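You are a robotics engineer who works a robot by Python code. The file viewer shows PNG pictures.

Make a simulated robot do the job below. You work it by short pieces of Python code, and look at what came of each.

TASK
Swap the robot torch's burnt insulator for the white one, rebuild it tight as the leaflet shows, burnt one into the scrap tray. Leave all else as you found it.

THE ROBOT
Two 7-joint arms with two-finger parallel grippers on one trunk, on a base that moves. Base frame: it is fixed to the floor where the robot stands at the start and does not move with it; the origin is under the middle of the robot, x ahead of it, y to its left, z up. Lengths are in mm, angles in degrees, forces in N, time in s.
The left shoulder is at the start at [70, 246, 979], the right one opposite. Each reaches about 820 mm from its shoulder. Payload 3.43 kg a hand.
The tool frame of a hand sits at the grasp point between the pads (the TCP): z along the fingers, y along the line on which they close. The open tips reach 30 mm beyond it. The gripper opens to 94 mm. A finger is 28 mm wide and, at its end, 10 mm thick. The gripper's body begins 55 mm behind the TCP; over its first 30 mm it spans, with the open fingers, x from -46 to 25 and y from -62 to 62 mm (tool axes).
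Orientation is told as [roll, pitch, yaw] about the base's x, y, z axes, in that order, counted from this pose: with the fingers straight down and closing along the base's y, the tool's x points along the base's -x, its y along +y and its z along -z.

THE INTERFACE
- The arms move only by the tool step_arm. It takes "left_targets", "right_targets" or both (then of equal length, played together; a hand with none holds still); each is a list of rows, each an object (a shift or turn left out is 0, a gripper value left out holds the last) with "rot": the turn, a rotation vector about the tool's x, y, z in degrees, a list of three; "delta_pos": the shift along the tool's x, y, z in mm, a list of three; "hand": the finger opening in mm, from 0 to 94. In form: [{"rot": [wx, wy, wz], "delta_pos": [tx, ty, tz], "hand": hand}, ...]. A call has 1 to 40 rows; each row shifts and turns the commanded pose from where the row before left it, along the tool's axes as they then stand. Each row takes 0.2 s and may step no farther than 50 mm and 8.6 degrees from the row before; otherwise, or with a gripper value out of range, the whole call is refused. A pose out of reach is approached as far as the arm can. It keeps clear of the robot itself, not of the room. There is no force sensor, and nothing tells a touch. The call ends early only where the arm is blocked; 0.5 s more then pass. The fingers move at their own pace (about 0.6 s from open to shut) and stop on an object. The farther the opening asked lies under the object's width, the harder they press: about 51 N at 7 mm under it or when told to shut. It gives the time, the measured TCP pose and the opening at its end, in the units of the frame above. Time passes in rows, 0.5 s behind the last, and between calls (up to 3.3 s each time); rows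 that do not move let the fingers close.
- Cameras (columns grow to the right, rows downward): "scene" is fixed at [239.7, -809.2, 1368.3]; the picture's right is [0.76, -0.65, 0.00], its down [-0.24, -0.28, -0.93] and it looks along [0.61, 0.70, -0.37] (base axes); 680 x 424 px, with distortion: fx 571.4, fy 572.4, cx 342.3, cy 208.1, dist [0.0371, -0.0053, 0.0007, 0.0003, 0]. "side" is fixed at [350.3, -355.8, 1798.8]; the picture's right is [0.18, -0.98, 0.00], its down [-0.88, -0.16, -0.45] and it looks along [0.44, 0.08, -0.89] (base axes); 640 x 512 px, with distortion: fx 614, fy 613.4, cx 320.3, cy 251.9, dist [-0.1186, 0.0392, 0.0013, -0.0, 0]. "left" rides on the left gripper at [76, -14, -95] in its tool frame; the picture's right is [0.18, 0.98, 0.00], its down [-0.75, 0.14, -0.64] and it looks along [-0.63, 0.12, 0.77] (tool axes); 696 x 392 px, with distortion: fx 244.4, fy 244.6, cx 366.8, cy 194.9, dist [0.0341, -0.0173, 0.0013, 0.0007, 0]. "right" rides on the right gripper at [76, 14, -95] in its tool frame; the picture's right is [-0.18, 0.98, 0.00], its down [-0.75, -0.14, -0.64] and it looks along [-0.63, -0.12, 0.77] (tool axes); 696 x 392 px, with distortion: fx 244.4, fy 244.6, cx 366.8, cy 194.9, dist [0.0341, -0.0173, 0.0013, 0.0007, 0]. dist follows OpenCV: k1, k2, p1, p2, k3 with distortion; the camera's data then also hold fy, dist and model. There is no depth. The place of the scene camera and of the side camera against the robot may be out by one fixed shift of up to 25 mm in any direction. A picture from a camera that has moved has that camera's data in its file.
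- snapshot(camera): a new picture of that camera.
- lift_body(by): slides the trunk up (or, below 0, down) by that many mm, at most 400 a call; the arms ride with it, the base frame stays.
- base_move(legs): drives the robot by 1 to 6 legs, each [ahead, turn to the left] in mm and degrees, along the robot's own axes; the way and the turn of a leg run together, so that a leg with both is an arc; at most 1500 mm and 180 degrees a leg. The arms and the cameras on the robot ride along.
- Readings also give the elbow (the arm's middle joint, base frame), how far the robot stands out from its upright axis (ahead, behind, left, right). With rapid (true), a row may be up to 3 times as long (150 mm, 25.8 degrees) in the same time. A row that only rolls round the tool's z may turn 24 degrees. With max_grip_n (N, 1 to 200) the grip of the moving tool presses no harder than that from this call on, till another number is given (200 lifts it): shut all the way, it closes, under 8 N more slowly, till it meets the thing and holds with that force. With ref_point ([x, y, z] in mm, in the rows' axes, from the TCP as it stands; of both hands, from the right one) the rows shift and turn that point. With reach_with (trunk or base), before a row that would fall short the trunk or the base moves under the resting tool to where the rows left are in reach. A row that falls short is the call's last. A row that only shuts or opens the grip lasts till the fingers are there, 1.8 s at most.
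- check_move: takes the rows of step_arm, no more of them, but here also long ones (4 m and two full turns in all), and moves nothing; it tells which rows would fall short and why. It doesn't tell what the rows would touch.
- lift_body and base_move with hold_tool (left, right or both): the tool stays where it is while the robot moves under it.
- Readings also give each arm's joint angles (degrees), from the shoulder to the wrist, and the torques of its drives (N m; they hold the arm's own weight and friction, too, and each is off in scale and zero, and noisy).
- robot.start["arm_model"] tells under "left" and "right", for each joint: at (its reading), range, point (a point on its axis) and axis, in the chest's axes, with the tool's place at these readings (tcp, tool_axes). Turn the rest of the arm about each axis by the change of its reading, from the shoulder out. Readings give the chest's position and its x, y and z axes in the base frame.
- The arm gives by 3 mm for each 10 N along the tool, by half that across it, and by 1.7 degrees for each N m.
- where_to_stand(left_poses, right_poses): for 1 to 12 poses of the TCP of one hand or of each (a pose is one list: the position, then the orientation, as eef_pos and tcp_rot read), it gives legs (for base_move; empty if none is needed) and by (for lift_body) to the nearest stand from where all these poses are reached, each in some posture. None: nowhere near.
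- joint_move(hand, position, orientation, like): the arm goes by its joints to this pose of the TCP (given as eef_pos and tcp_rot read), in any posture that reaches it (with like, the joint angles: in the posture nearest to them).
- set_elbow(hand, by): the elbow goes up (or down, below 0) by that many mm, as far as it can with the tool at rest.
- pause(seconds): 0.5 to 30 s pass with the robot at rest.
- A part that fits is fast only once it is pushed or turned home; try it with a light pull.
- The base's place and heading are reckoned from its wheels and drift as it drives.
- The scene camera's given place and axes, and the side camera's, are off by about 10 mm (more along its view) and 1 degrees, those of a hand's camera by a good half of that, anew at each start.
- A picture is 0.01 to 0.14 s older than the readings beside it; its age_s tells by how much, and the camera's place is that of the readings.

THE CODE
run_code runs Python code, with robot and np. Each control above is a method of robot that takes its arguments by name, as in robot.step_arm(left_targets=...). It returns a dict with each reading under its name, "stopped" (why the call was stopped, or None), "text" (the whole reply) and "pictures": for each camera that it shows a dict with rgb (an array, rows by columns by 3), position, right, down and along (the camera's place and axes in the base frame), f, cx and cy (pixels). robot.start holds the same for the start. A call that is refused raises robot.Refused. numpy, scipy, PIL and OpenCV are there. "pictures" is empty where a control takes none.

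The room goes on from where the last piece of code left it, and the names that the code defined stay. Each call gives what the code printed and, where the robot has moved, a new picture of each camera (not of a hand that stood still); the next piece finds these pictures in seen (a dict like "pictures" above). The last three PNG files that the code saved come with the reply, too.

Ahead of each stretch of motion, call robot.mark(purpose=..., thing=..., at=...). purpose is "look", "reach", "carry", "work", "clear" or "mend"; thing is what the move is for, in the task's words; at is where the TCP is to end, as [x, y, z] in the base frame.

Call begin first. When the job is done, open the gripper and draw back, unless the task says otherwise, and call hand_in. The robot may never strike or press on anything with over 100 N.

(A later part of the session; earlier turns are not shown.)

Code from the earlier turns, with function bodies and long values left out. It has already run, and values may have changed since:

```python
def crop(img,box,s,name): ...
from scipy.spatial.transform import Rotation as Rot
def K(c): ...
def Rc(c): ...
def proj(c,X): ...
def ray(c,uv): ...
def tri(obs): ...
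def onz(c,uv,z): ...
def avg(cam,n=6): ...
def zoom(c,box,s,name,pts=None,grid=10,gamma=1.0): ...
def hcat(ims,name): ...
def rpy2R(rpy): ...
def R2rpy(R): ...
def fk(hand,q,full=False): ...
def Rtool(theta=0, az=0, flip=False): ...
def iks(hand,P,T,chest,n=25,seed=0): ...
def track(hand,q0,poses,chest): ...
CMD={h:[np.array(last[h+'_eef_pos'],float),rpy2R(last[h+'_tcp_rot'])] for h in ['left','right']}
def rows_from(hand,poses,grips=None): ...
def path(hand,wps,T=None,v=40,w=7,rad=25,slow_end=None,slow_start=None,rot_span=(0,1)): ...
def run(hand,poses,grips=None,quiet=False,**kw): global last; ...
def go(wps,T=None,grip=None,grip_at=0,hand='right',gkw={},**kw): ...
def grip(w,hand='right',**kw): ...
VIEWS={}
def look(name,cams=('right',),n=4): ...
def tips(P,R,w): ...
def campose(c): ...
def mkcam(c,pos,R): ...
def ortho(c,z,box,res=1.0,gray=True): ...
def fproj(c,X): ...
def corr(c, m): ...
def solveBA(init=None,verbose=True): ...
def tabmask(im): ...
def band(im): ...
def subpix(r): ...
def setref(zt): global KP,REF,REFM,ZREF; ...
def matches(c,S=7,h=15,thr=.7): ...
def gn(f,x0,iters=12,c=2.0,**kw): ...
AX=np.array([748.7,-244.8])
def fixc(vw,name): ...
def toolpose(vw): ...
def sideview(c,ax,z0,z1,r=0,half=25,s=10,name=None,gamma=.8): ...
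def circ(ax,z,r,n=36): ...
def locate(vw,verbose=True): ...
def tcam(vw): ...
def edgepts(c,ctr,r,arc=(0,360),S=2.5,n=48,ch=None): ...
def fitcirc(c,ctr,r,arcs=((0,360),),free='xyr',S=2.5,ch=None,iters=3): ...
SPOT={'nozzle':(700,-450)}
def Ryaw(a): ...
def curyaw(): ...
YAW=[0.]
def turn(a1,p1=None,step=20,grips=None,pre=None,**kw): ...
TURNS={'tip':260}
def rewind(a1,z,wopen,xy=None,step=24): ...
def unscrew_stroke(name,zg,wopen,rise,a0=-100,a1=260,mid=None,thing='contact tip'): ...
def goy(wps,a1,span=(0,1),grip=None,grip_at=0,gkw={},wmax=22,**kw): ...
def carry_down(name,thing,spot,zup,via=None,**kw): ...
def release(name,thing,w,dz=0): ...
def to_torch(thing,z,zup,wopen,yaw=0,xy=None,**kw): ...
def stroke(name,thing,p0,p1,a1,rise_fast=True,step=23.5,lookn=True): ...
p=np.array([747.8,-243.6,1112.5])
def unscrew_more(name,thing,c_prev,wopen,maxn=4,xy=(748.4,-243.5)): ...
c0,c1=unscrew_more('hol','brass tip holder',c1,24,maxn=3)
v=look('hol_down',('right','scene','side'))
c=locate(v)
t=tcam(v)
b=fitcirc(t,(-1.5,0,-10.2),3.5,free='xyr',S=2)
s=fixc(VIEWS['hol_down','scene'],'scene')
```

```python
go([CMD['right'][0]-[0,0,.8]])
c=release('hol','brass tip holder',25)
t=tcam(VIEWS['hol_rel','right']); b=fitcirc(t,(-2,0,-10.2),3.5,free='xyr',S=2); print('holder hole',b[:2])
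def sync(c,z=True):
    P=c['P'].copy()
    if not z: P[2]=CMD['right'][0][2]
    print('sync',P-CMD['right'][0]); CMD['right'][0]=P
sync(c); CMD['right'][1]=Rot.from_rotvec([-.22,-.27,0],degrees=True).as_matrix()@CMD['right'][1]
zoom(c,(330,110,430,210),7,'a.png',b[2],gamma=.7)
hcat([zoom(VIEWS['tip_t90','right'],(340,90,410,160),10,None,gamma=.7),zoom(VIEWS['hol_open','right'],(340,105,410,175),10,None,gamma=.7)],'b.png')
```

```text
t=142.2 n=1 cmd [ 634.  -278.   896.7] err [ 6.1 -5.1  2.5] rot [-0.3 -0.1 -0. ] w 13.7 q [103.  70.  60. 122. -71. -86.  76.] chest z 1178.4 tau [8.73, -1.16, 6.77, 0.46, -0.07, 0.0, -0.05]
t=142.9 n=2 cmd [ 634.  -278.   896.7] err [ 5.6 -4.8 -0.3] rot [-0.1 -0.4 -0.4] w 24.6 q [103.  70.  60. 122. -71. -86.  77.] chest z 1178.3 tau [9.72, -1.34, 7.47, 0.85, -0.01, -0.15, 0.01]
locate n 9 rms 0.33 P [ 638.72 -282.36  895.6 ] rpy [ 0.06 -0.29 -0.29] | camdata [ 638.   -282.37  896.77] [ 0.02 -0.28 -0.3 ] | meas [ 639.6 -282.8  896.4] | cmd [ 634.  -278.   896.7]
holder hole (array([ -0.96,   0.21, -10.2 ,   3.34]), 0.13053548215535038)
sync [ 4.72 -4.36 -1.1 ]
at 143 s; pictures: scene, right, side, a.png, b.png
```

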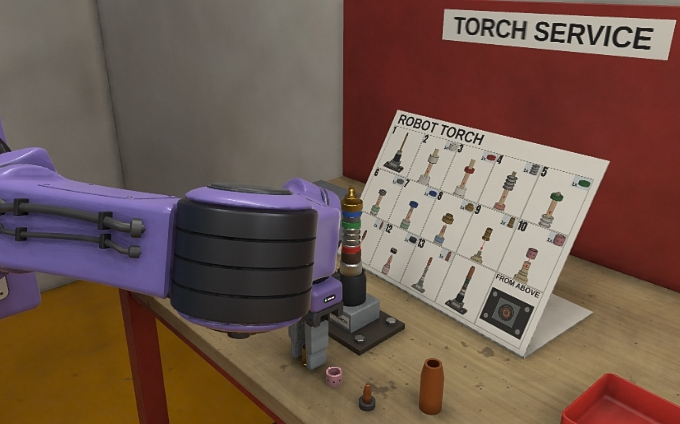

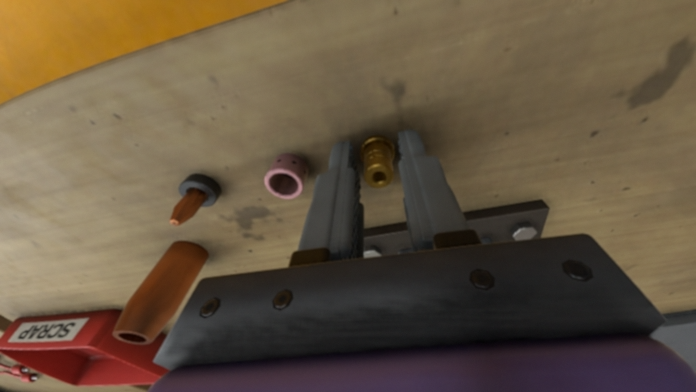

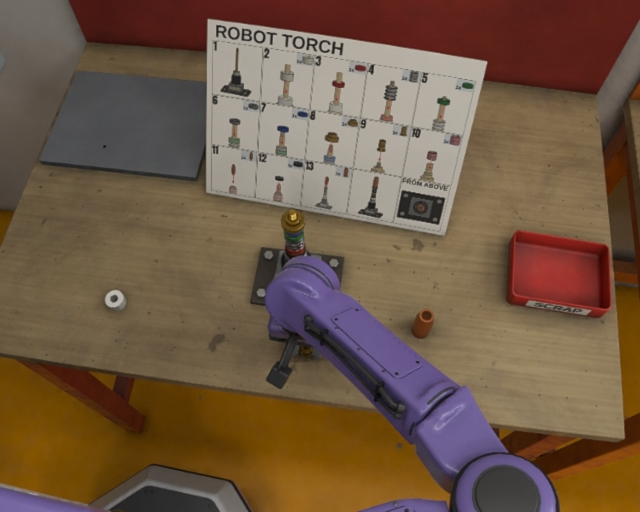

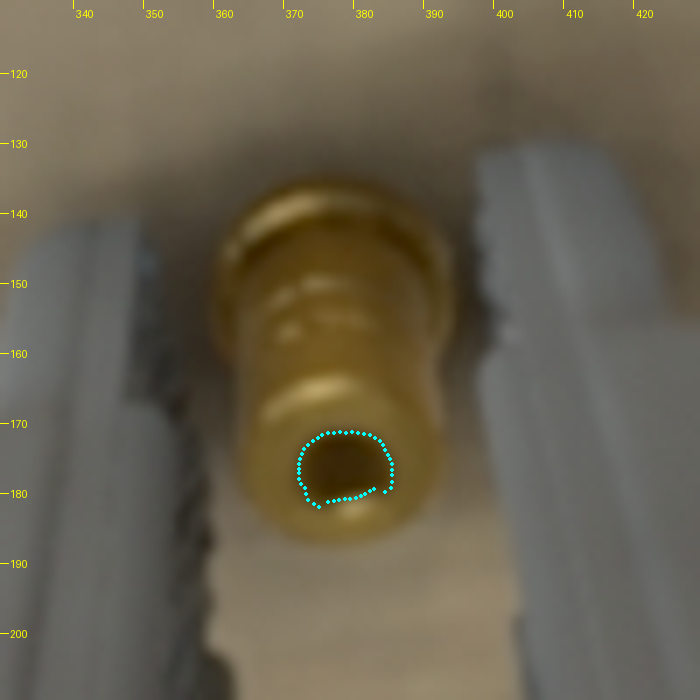

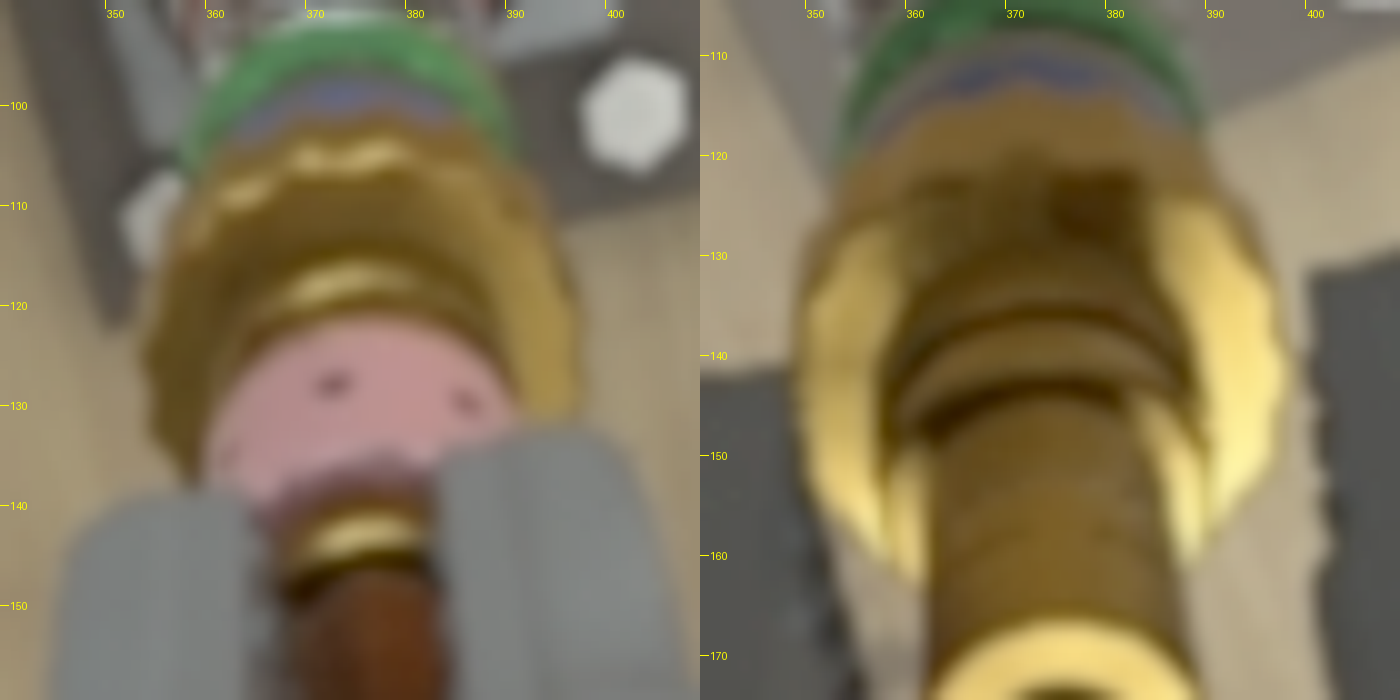

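```python
CMD['right'][0][2]=896.2
CX,CY=749.2,-244.2
to_torch('brass nut',1087,1140,44,yaw=-100,xy=(CX,CY))
w=look('nut_open',('right','scene')); c2=locate(w); t=tcam(w)
b=fitcirc(t,(0,0,1084-c2['P'][2]),3.6,free='xyr',S=2); print('rod top',b[:2])
hcat([zoom(w,(330,110,430,210),8,None,b[2],gamma=.7),zoom(VIEWS['nut_open','scene'],(320,170,385,240),11,None)],'a.png')
```

```text
t=147.2 n=18 cmd [ 749.2 -244.2 1087. ] err [ 0.7  1.5 -0.2] rot [-0.03 -0.2   0.1 ] w 43.8 q [138.  40.  43.  95. -29. -92. 164.] chest z 1178.1 tau [13.37, -2.45, 6.77, -3.67, -0.05, -0.03, -0.04]
locate n 7 rms 0.1 P [ 748.02 -243.76 1086.6 ] rpy [  0.36   0.   -99.83] | camdata [ 748.01 -243.48 1086.23] [  0.41  -0.1  -99.8 ] | meas [ 749.9 -242.7 1086.8] | cmd [ 749.2 -244.2 1087. ]
rod top (array([-0.19,  0.29, -2.6 ,  2.72]), 0.4071752135485418)
at 147 s; pictures: scene, right, side, a.png
```

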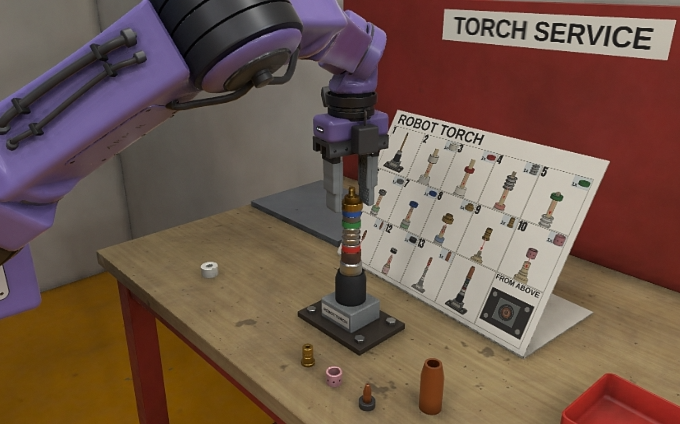

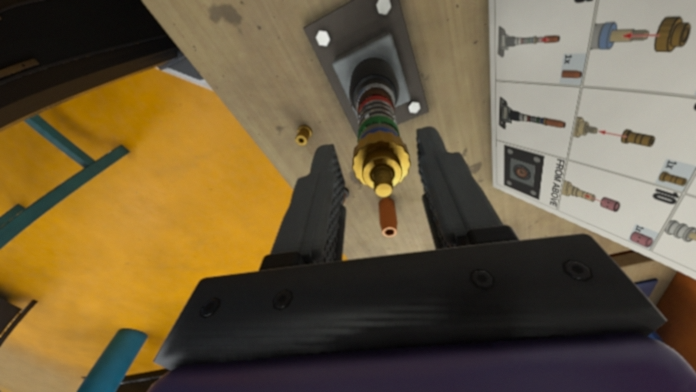

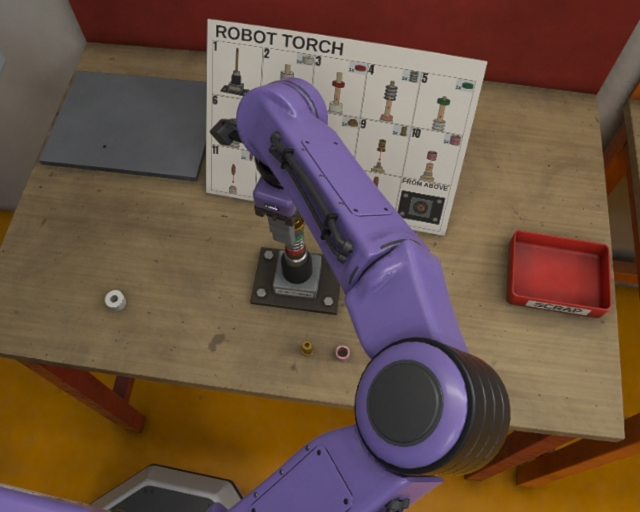

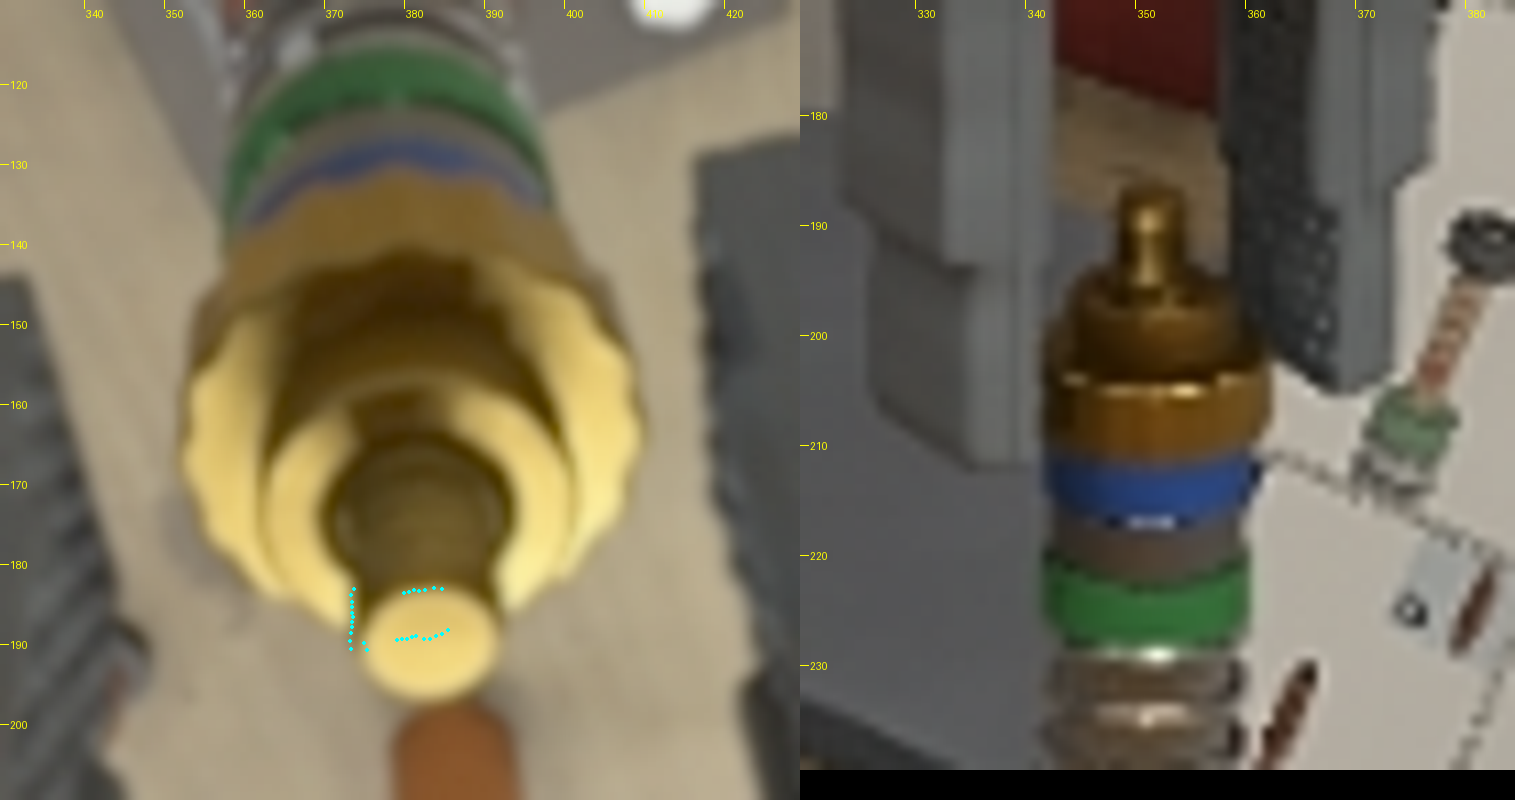

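```python
zt_=1084.5-c2['P'][2]
g=onz(t,(382.9,189.5),zt_); b=fitcirc(t,g,4.1,free='xyr',S=1.5); print('rod top',b[:2])
g=onz(t,(381.7,173.5),1074-c2['P'][2]); b2=fitcirc(t,g,6.3,arcs=((-40,200),),free='xyr',S=1.5); print('nut hole',b2[:2])
s=fixc(VIEWS['nut_open','scene'],'scene')
hcat([zoom(w,(350,140,415,205),10,None,np.r_[b[2],b2[2]],gamma=.7),sideview(s,np.array([749.2,-244.1]),1040,1100,0,s=14)],'a.png')
```

```text
rod top (array([ 1.39, -2.24, -2.1 ,  4.18]), 0.11008469905121121)
nut hole (array([  1.88,   0.07, -12.6 ,   6.58]), 0.056172443045163334)
at 147 s; pictures: a.png
```

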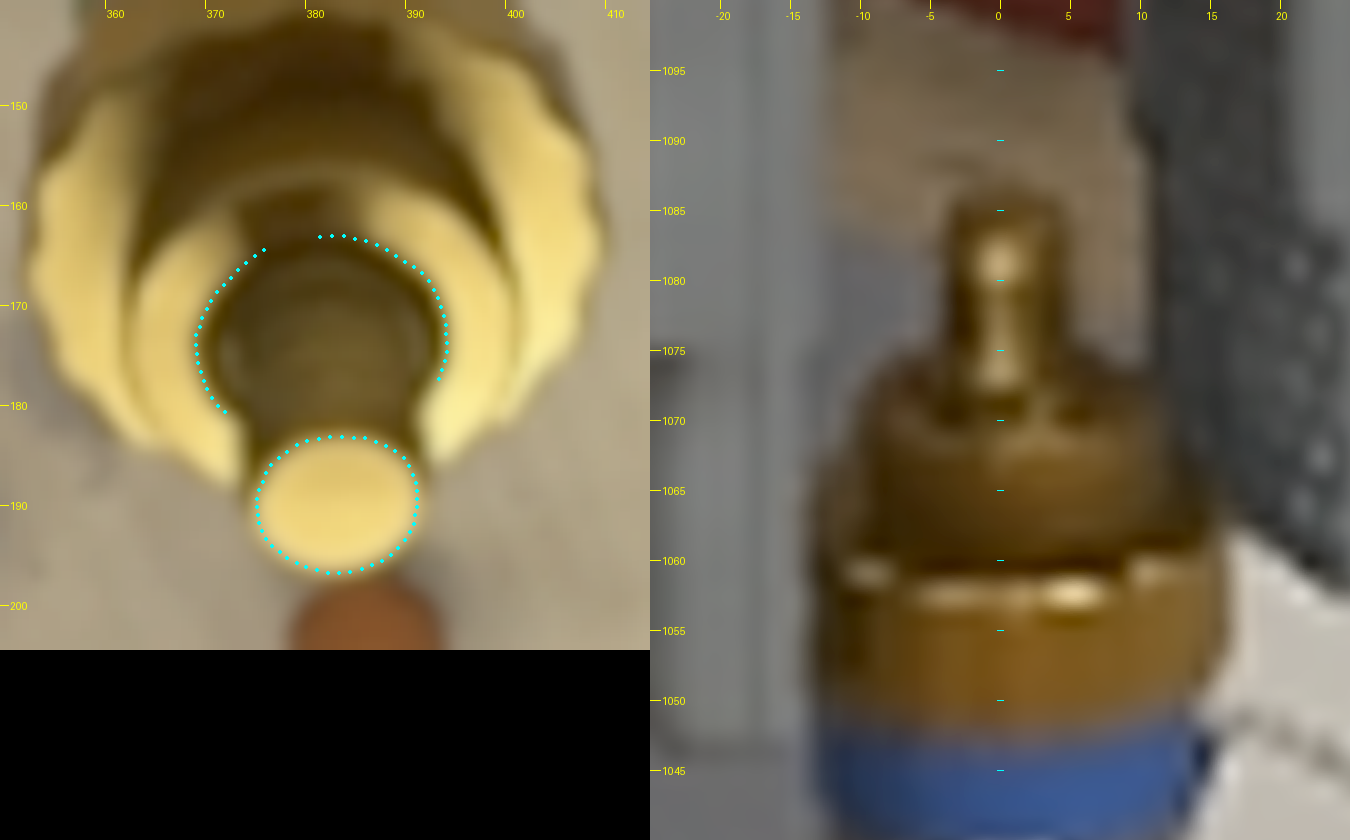

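```python
CX,CY=749.2,-244.4
CMD['right'][0]=np.array([747.7,-243.5,1086.6])
p=np.array([CX,CY,1086.6])
run('right',[(p,Ryaw(-100))]*2,[38,0],max_grip_n=50)
c0=locate(look('nut_g1',('right','scene')))
c1=stroke('nut','brass nut',p,(CX-.7,CY+.3,1091.6),260)
hcat([zoom(c0,(330,110,430,210),7,None,gamma=.7),zoom(c1,(330,110,430,210),7,None,gamma=.7)],'a.png')
```

```text
t=147.8 n=2 cmd [ 749.2 -244.4 1086.6] err [ 1.6  0.1 -0.5] rot [ 0.06 -0.21 -0.  ] w 30.3 q [138.  39.  41.  95. -28. -91. 162.] chest z 1178.6 tau [14.1, -3.09, 6.54, -4.28, -0.26, 0.01, -0.04]
locate n 7 rms 0.13 P [ 749.61 -244.55 1086.15] rpy [  0.31   0.1  -99.95] | camdata [ 750.25 -245.16 1086.93] [  0.39   0.06 -99.93] | meas [ 750.8 -244.3 1086.1] | cmd [ 749.2 -244.4 1086.6]
t=151.7 n=16 cmd [ 748.5 -244.1 1091.6] err [ 2.7 -0.8 -2.6] rot [-0.31 -0.05 -0.3 ] w 28.9 q [  82.   48.  117.   95.  -36. -145. -157.] chest z 1175.0 tau [18.39, 1.78, 11.65, 0.89, -0.5, -0.4, -0.04]
locate n 8 rms 0.22 P [ 749.09 -245.62 1088.5 ] rpy [   0.31   -0.14 -100.63] | camdata [ 750.08 -245.27 1089.72] [   0.39   -0.31 -100.15] | meas [ 751.2 -244.9 1089. ] | cmd [ 748.5 -244.1 1091.6]
turned 360 lag 3.095485702014912
at 152 s; pictures: scene, right, side, a.png
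```

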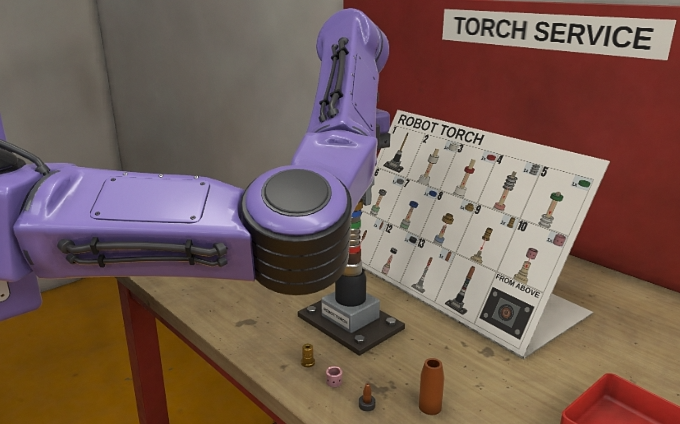

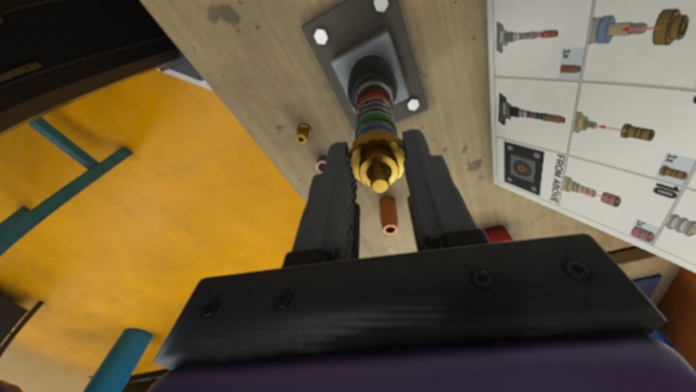

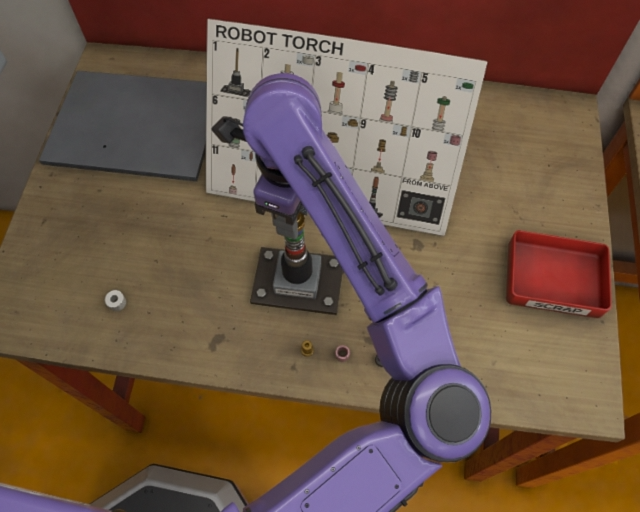

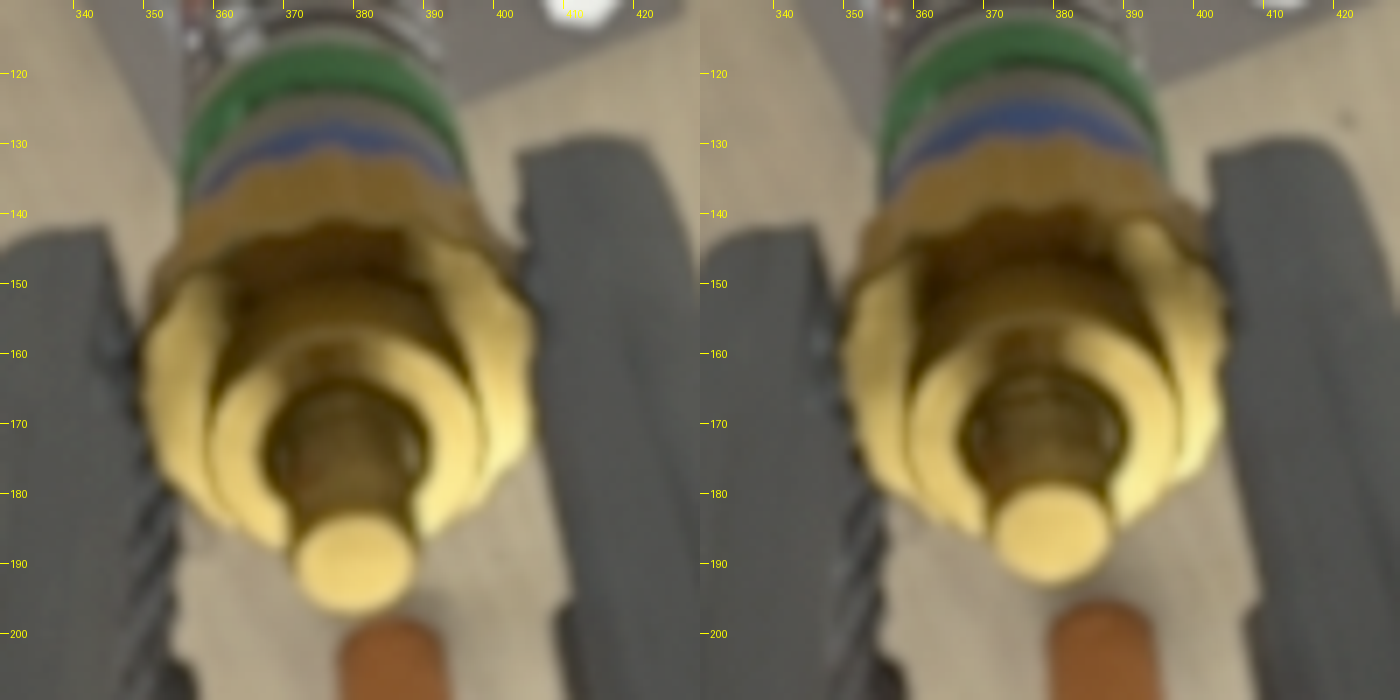

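```python
def unscrew_more(name,thing,c_prev,wopen,maxn=4,xy=(749.2,-244.2),xy1=(748.3,-243.9),dz=-.6):
    for i in range(maxn):
        zg=float(c_prev['P'][2])+dz
        robot.mark(purpose='work',thing=thing,at=[xy[0],xy[1],zg])
        rewind(-100,zg,wopen,xy=xy)
        p=np.array([xy[0],xy[1],zg]); run('right',[(p,Ryaw(-100))],[0])
        c0=locate(look(f'{name}_g{TURNS[name]}',('right','scene')))
        c1=stroke(name,thing,p,(xy1[0],xy1[1],zg+5.5),260)
        rise=c1['P'][2]-c0['P'][2]; lag=zg+5.5-c1['P'][2]; print('rise',rise); c_prev=c1
        if lag<1.5 or rise<.6: break
    return c0,c1
c0,c1=unscrew_more('nut','brass nut',c1,42,maxn=1)
hcat([zoom(c0,(330,110,430,210),7,None,gamma=.7),zoom(c1,(330,110,430,210),7,None,gamma=.7),sideview(fixc(VIEWS['nut_g360','scene'],'scene'),np.array([749.2,-244.1]),1010,1100,14,s=9)],'a.png')
```

```text
t=156.2 n=16 cmd [ 749.2 -244.2 1087.9] err [2.1 0.9 0.1] rot [-0.21 -0.06  0.1 ] w 41.4 q [140.  37.  38.  94. -26. -89. 161.] chest z 1178.7 tau [13.87, -3.25, 6.26, -4.1, 0.07, -0.06, 0.02]
t=156.8 n=1 cmd [ 749.2 -244.2 1087.9] err [ 2.4  0.9 -0.3] rot [-0.3   0.05 -0.  ] w 28.8 q [140.  37.  38.  95. -26. -89. 161.] chest z 1178.6 tau [15.18, -1.98, 6.77, -5.82, -0.56, 0.02, 0.0]
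locate n 7 rms 0.12 P [ 749.74 -245.43 1087.99] rpy [   0.11   -0.05 -100.13] | camdata [ 750.05 -245.53 1088.77] [   0.23   -0.17 -100.07] | meas [ 751.6 -243.3 1087.6] | cmd [ 749.2 -244.2 1087.9]
t=160.6 n=16 cmd [ 748.3 -243.9 1093.4] err [ 2.3  0.1 -3.7] rot [-0.47  0.19 -0.3 ] w 28.8 q [  84.   48.  115.   94.  -36. -144. -157.] chest z 1175.7 tau [19.02, 0.77, 12.27, 0.55, -0.41, -0.29, -0.05]
locate n 9 rms 0.17 P [ 749.83 -244.47 1089.64] rpy [   0.03   -0.49 -100.82] | camdata [ 750.55 -244.58 1089.39] [   0.08   -0.46 -100.44] | meas [ 750.6 -243.8 1089.7] | cmd [ 748.3 -243.9 1093.4]
turned 720 lag 3.7649251052384898
rise 1.6465619633379447
at 161 s; pictures: scene, side, a.png
```

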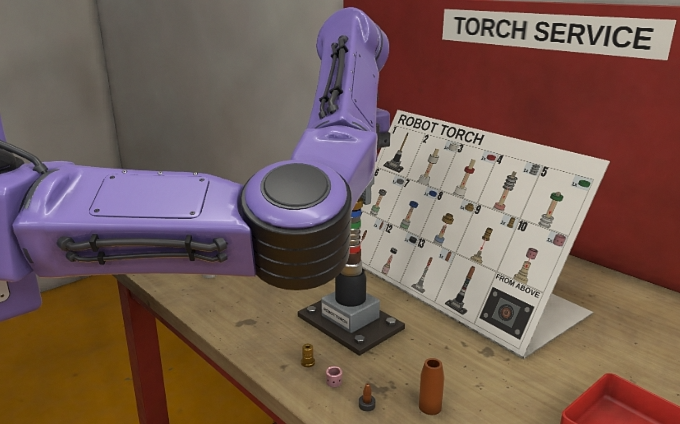

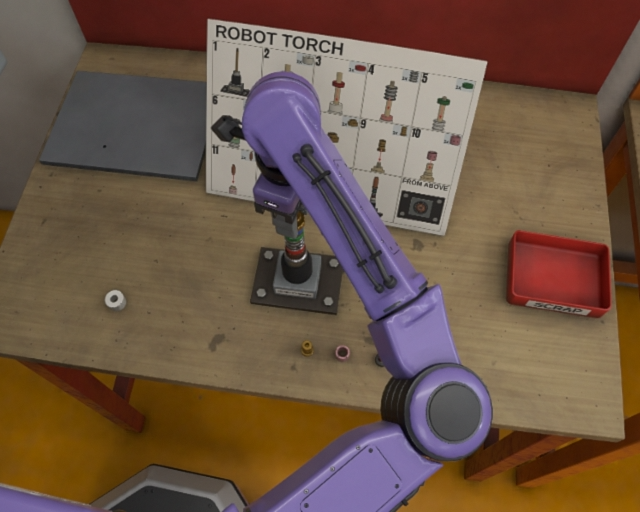

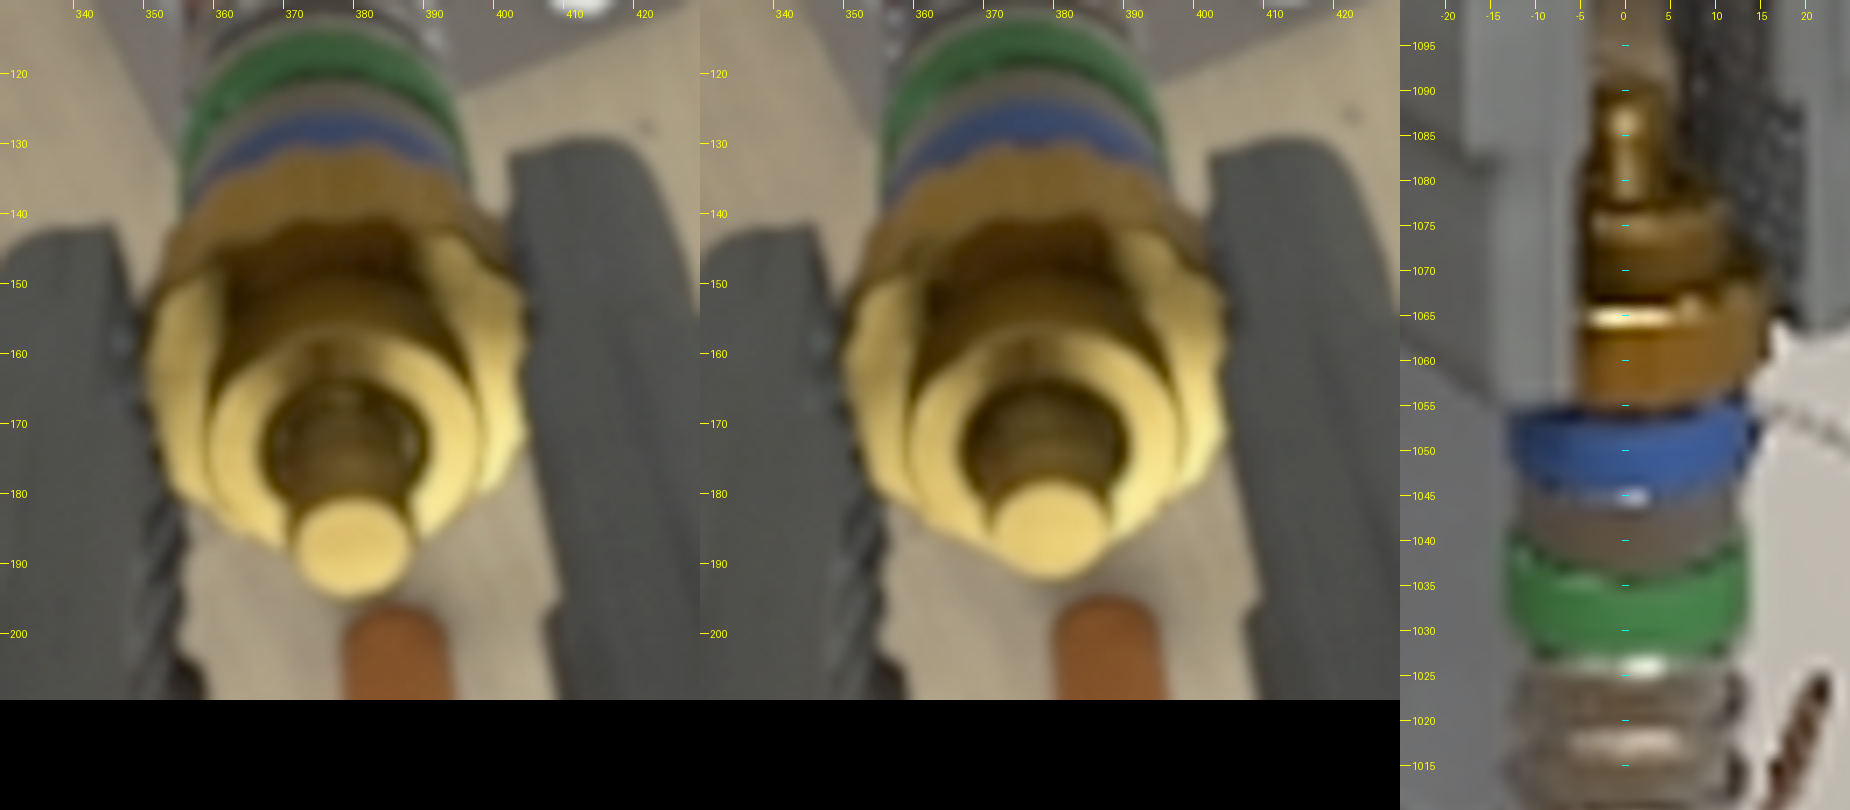

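```python
c0,c1=unscrew_more('nut','brass nut',c1,42,maxn=3,xy=(748.8,-244.4),xy1=(747.9,-244.2))
hcat([zoom(c0,(330,110,430,210),7,None,gamma=.7),zoom(c1,(330,110,430,210),7,None,gamma=.7)],'a.png')
```

```text
t=165.4 n=16 cmd [ 748.8  -244.4  1089.04] err [ 2.7  -1.1   0.46] rot [-0.16  0.23  0.1 ] w 41.4 q [140.  37.  38.  94. -25. -90. 160.] chest z 1176.7 tau [13.98, -3.22, 6.22, -4.42, 0.08, -0.04, 0.02]
t=165.9 n=1 cmd [ 748.8  -244.4  1089.04] err [ 1.5  -0.9   0.06] rot [-0.14  0.33 -0.  ] w 28.9 q [140.  37.  38.  94. -25. -90. 160.] chest z 1176.6 tau [15.05, -2.43, 6.88, -5.34, -0.37, 0.03, 0.03]
locate n 7 rms 0.11 P [ 750.34 -245.28 1088.96] rpy [  -0.32   -0.18 -100.11] | camdata [ 751.04 -244.34 1088.9 ] [ -0.11  -0.2  -99.96] | meas [ 750.3 -245.3 1089.1] | cmd [ 748.8  -244.4  1089.04]
t=169.8 n=16 cmd [ 747.9  -244.2  1094.54] err [ 3.5  -0.3  -2.84] rot [-0.18  0.13 -0.2 ] w 28.9 q [  84.   48.  115.   94.  -36. -144. -158.] chest z 1177.0 tau [18.42, 1.85, 11.6, 0.37, -0.5, -0.71, -0.06]
locate n 9 rms 0.28 P [ 749.65 -245.33 1090.8 ] rpy [   0.     -0.13 -100.52] | camdata [ 749.84 -246.13 1090.97] [   0.05   -0.21 -100.08] | meas [ 751.4 -244.5 1091.7] | cmd [ 747.9  -244.2  1094.54]
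turned 1080 lag 3.741638350841413
rise 1.8332761417450456
t=174.7 n=16 cmd [ 748.8 -244.4 1090.2] err [ 3.1 -1.1  1.3] rot [-0.08  0.12 -0.1 ] w 42.2 q [141.  36.  37.  94. -25. -89. 160.] chest z 1176.7 tau [13.98, -3.26, 6.16, -4.68, 0.09, -0.05, 0.01]
t=175.8 n=1 cmd [ 748.8 -244.4 1090.2] err [ 2.1 -1.1  0.8] rot [-0.08  0.12 -0.2 ] w 28.8 q [141.  36.  37.  94. -25. -89. 160.] chest z 1176.7 tau [13.65, -2.33, 6.36, -5.08, -0.24, -0.03, -0.02]
locate n 8 rms 0.22 P [ 750.04 -245.41 1090.52] rpy [  -0.2    -0.13 -100.15] | camdata [ 749.81 -246.39 1090.59] [  -0.08   -0.13 -100.03] | meas [ 750.9 -245.5 1091. ] | cmd [ 748.8 -244.4 1090.2]
t=179.8 n=16 cmd [ 747.9 -244.2 1095.7] err [ 1.2 -0.1  1.5] rot [-0.18  0.13 -0.1 ] w 28.8 q [  85.   48.  114.   94.  -36. -143. -158.] chest z 1177.1 tau [14.92, 1.42, 8.63, 1.04, 0.08, -0.22, -0.03]
locate n 9 rms 0.12 P [ 749.03 -245.5  1096.65] rpy [   0.13   -0.11 -100.4 ] | camdata [ 750.05 -245.93 1096.65] [   0.18   -0.07 -100.1 ] | meas [ 749.1 -244.3 1097.2] | cmd [ 747.9 -244.2 1095.7]
turned 1440 lag -0.951789101883378
rise 6.1300043230680785
at 180 s; pictures: scene, right, side, a.png
```

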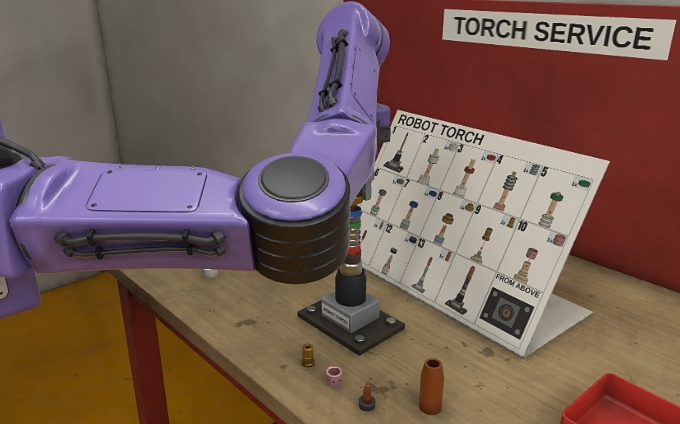

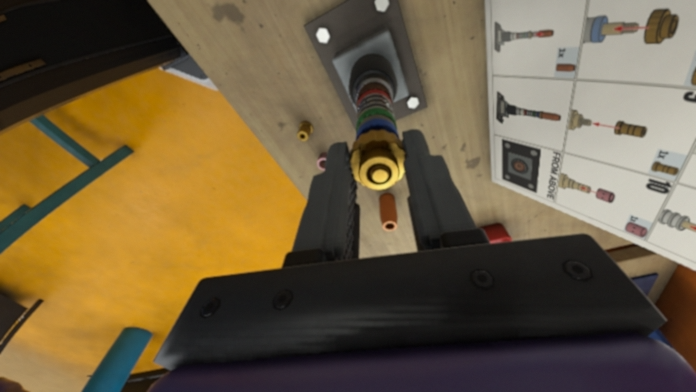

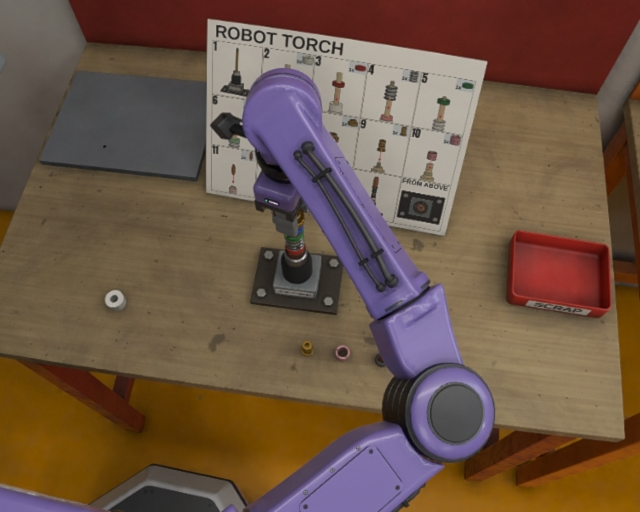

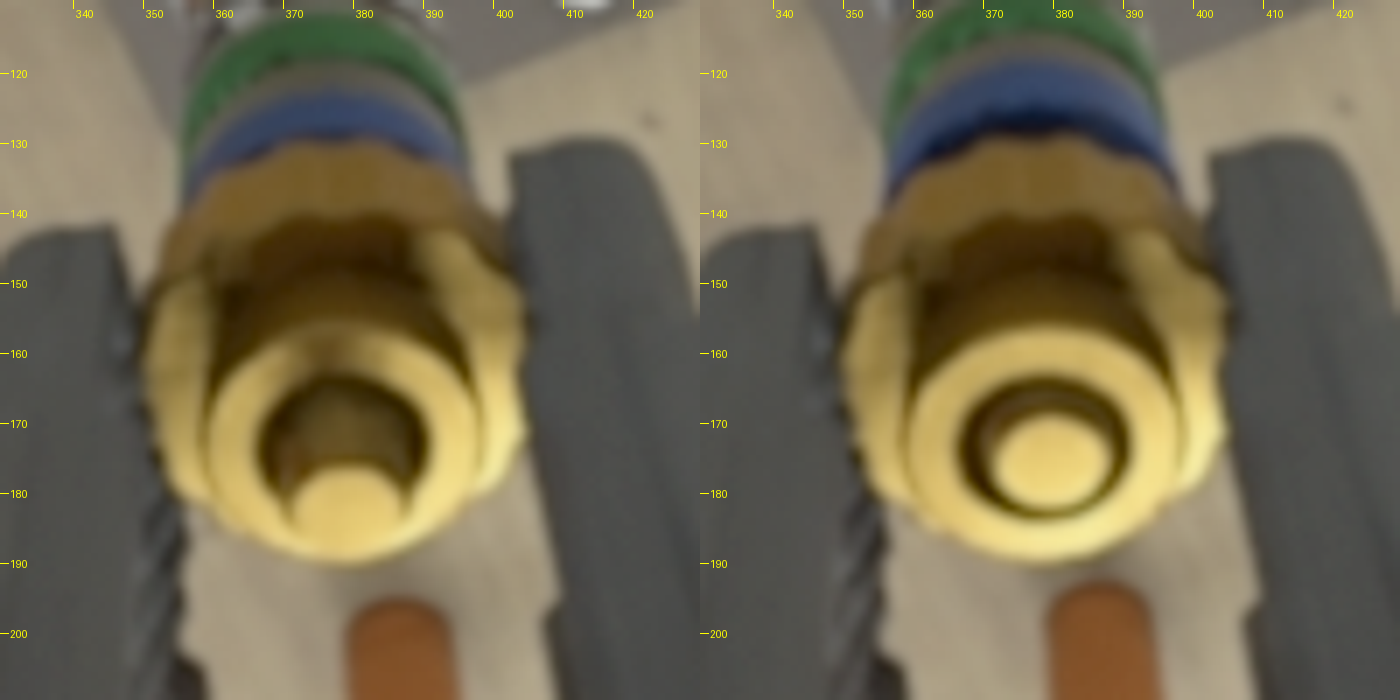

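```python
sync(c1)
SPOT['nut']=(636,-220,890.2)
robot.mark(purpose='carry',thing='brass nut',at=list(SPOT['nut']))
P0=CMD['right'][0]
goy([(P0[0],P0[1],1140),(636,-220,1128),SPOT['nut']],0,span=(.06,.93),wmax=8.4,rad=[12,70],slow_start=(26,9),slow_end=(10,6),v=45)
v=look('nut_down',('right','scene','side')); c=locate(v); t=tcam(v)
s=fixc(VIEWS['nut_down','scene'],'scene')
hcat([zoom(v,(330,110,430,210),7,None,gamma=.7),sideview(s,np.array([CX,CY]),1020,1100,0,s=10)],'a.png')
```

```text
sync [ 1.13 -1.3   0.95]
t=187.6 n=37 cmd [ 636.  -220.   890.2] err [2.6 0.8 1.7] rot [-0.1 -0.1 -0. ] w 28.8 q [105.  58.  57. 122. -71. -81.  86.] chest z 1175.7 tau [8.99, -1.55, 6.16, 0.48, 0.23, 0.13, -0.05]
locate n 5 rms 0.22 P [ 636.63 -219.75  891.04] rpy [ 0.15 -0.13 -0.04] | camdata [ 637.01 -219.57  890.74] [ 0.13 -0.13  0.01] | meas [ 638.6 -219.2  891.9] | cmd [ 636.  -220.   890.2]
at 188 s; pictures: scene, right, side, a.png
```

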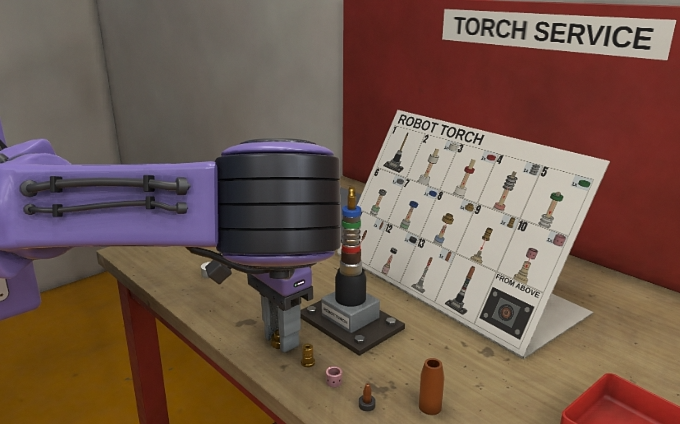

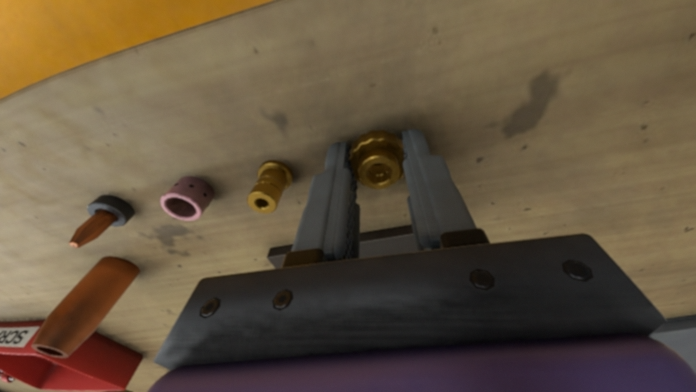

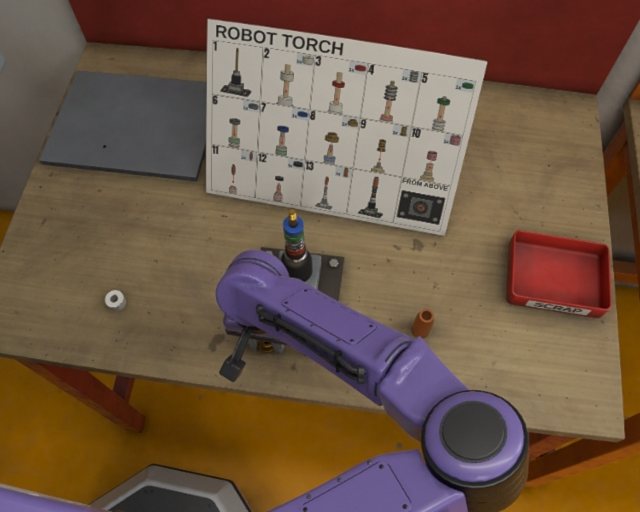

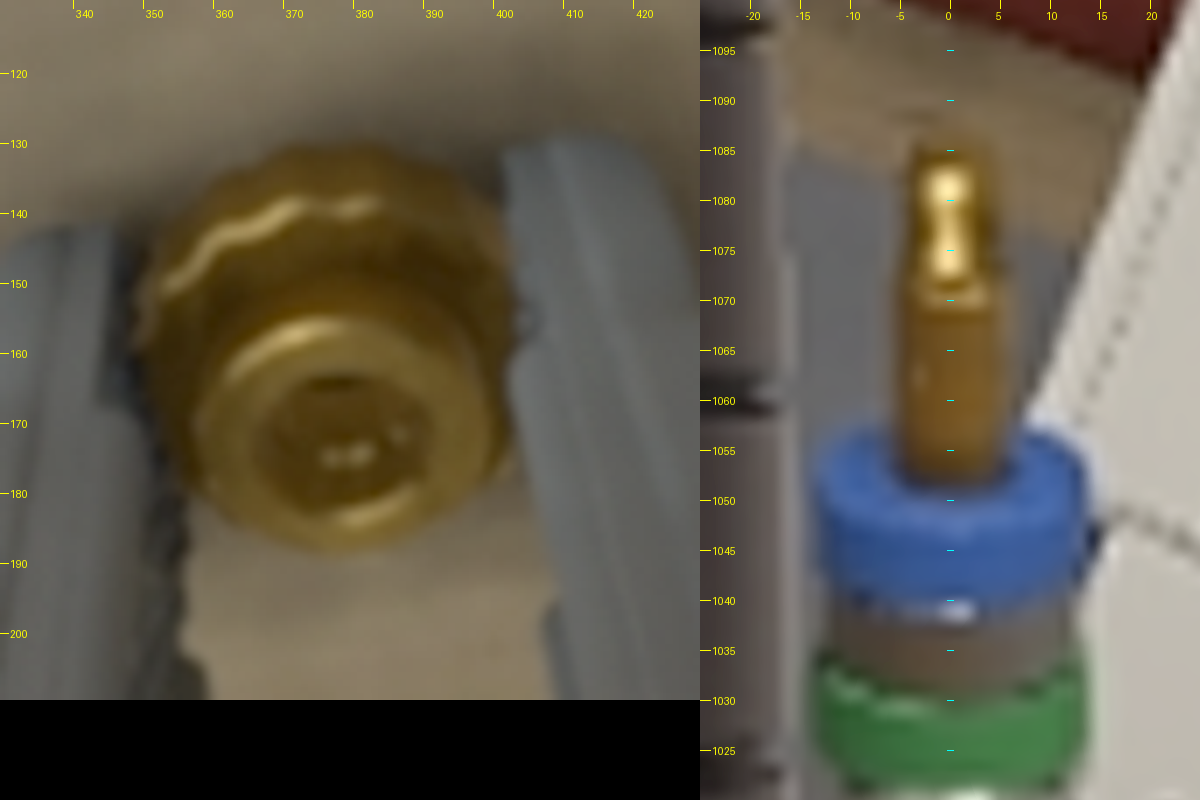

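```python
c=release('nut','brass nut',40,.7); sync(c)
ROD=1085.3
def rodfit(w,c,g=(0,0),show=False,arcs=((0,360),)):
    t=tcam(w); best=None
    for dx in(-1.2,0,1.2):
        for dy in(-1.2,0,1.2):
            try: b=fitcirc(t,(g[0]+dx,g[1]+dy,ROD-c['P'][2]),4.2,arcs=arcs,free='xy',S=1.8)
            except Exception: continue
            if best is None or b[1]<best[1]: best=b
    return best
to_torch('blue ring',1077.7,1138,40,xy=(CX,CY))
w=look('blu_open',('right','scene')); c2=locate(w); b=rodfit(w,c2); print('rod',b[:2])
hcat([zoom(w,(330,110,430,220),7,None,b[2],gamma=.7),sideview(fixc(VIEWS['blu_open','scene'],'scene'),np.array([CX,CY]),1015,1092,14,half=35,s=10)],'a.png')
```

```text
t=188.4 n=2 cmd [ 636.  -220.   890.9] err [ 1.8 -0.1 -0.7] rot [-0.1 -0.1 -0. ] w 39.6 q [105.  58.  57. 122. -71. -81.  86.] chest z 1175.4 tau [11.38, -0.54, 7.22, 0.69, 0.0, -0.13, 0.0]
locate n 3 rms 0.1 P [ 636.68 -219.88  889.55] rpy [ 0.23 -0.14  0.03] | camdata [ 637.03 -219.76  890.65] [ 0.2  -0.15 -0.07] | meas [ 637.8 -220.1  890.2] | cmd [ 636.  -220.   890.9]
sync [ 0.68  0.12 -1.35]
t=191.6 n=13 cmd [ 749.2 -244.4 1077.7] err [ 0.6 -0.7  0.6] rot [-0.1 -0.1 -0. ] w 39.6 q [ 120.   49.   67.   96.  -38. -107.   76.] chest z 1177.7 tau [13.38, -1.67, 7.98, -1.86, -0.06, -0.07, 0.03]
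locate n 33 rms 0.26 P [ 748.42 -244.23 1078.82] rpy [ 0.06  0.01 -0.08] | camdata [ 747.52 -244.18 1079.25] [ 0.08 -0.13 -0.01] | meas [ 749.8 -245.1 1078.3] | cmd [ 749.2 -244.4 1077.7]
rod (array([0.88, 0.09, 6.48, 4.2 ]), 0.17094990465571236)
at 192 s; pictures: scene, right, side, a.png
```

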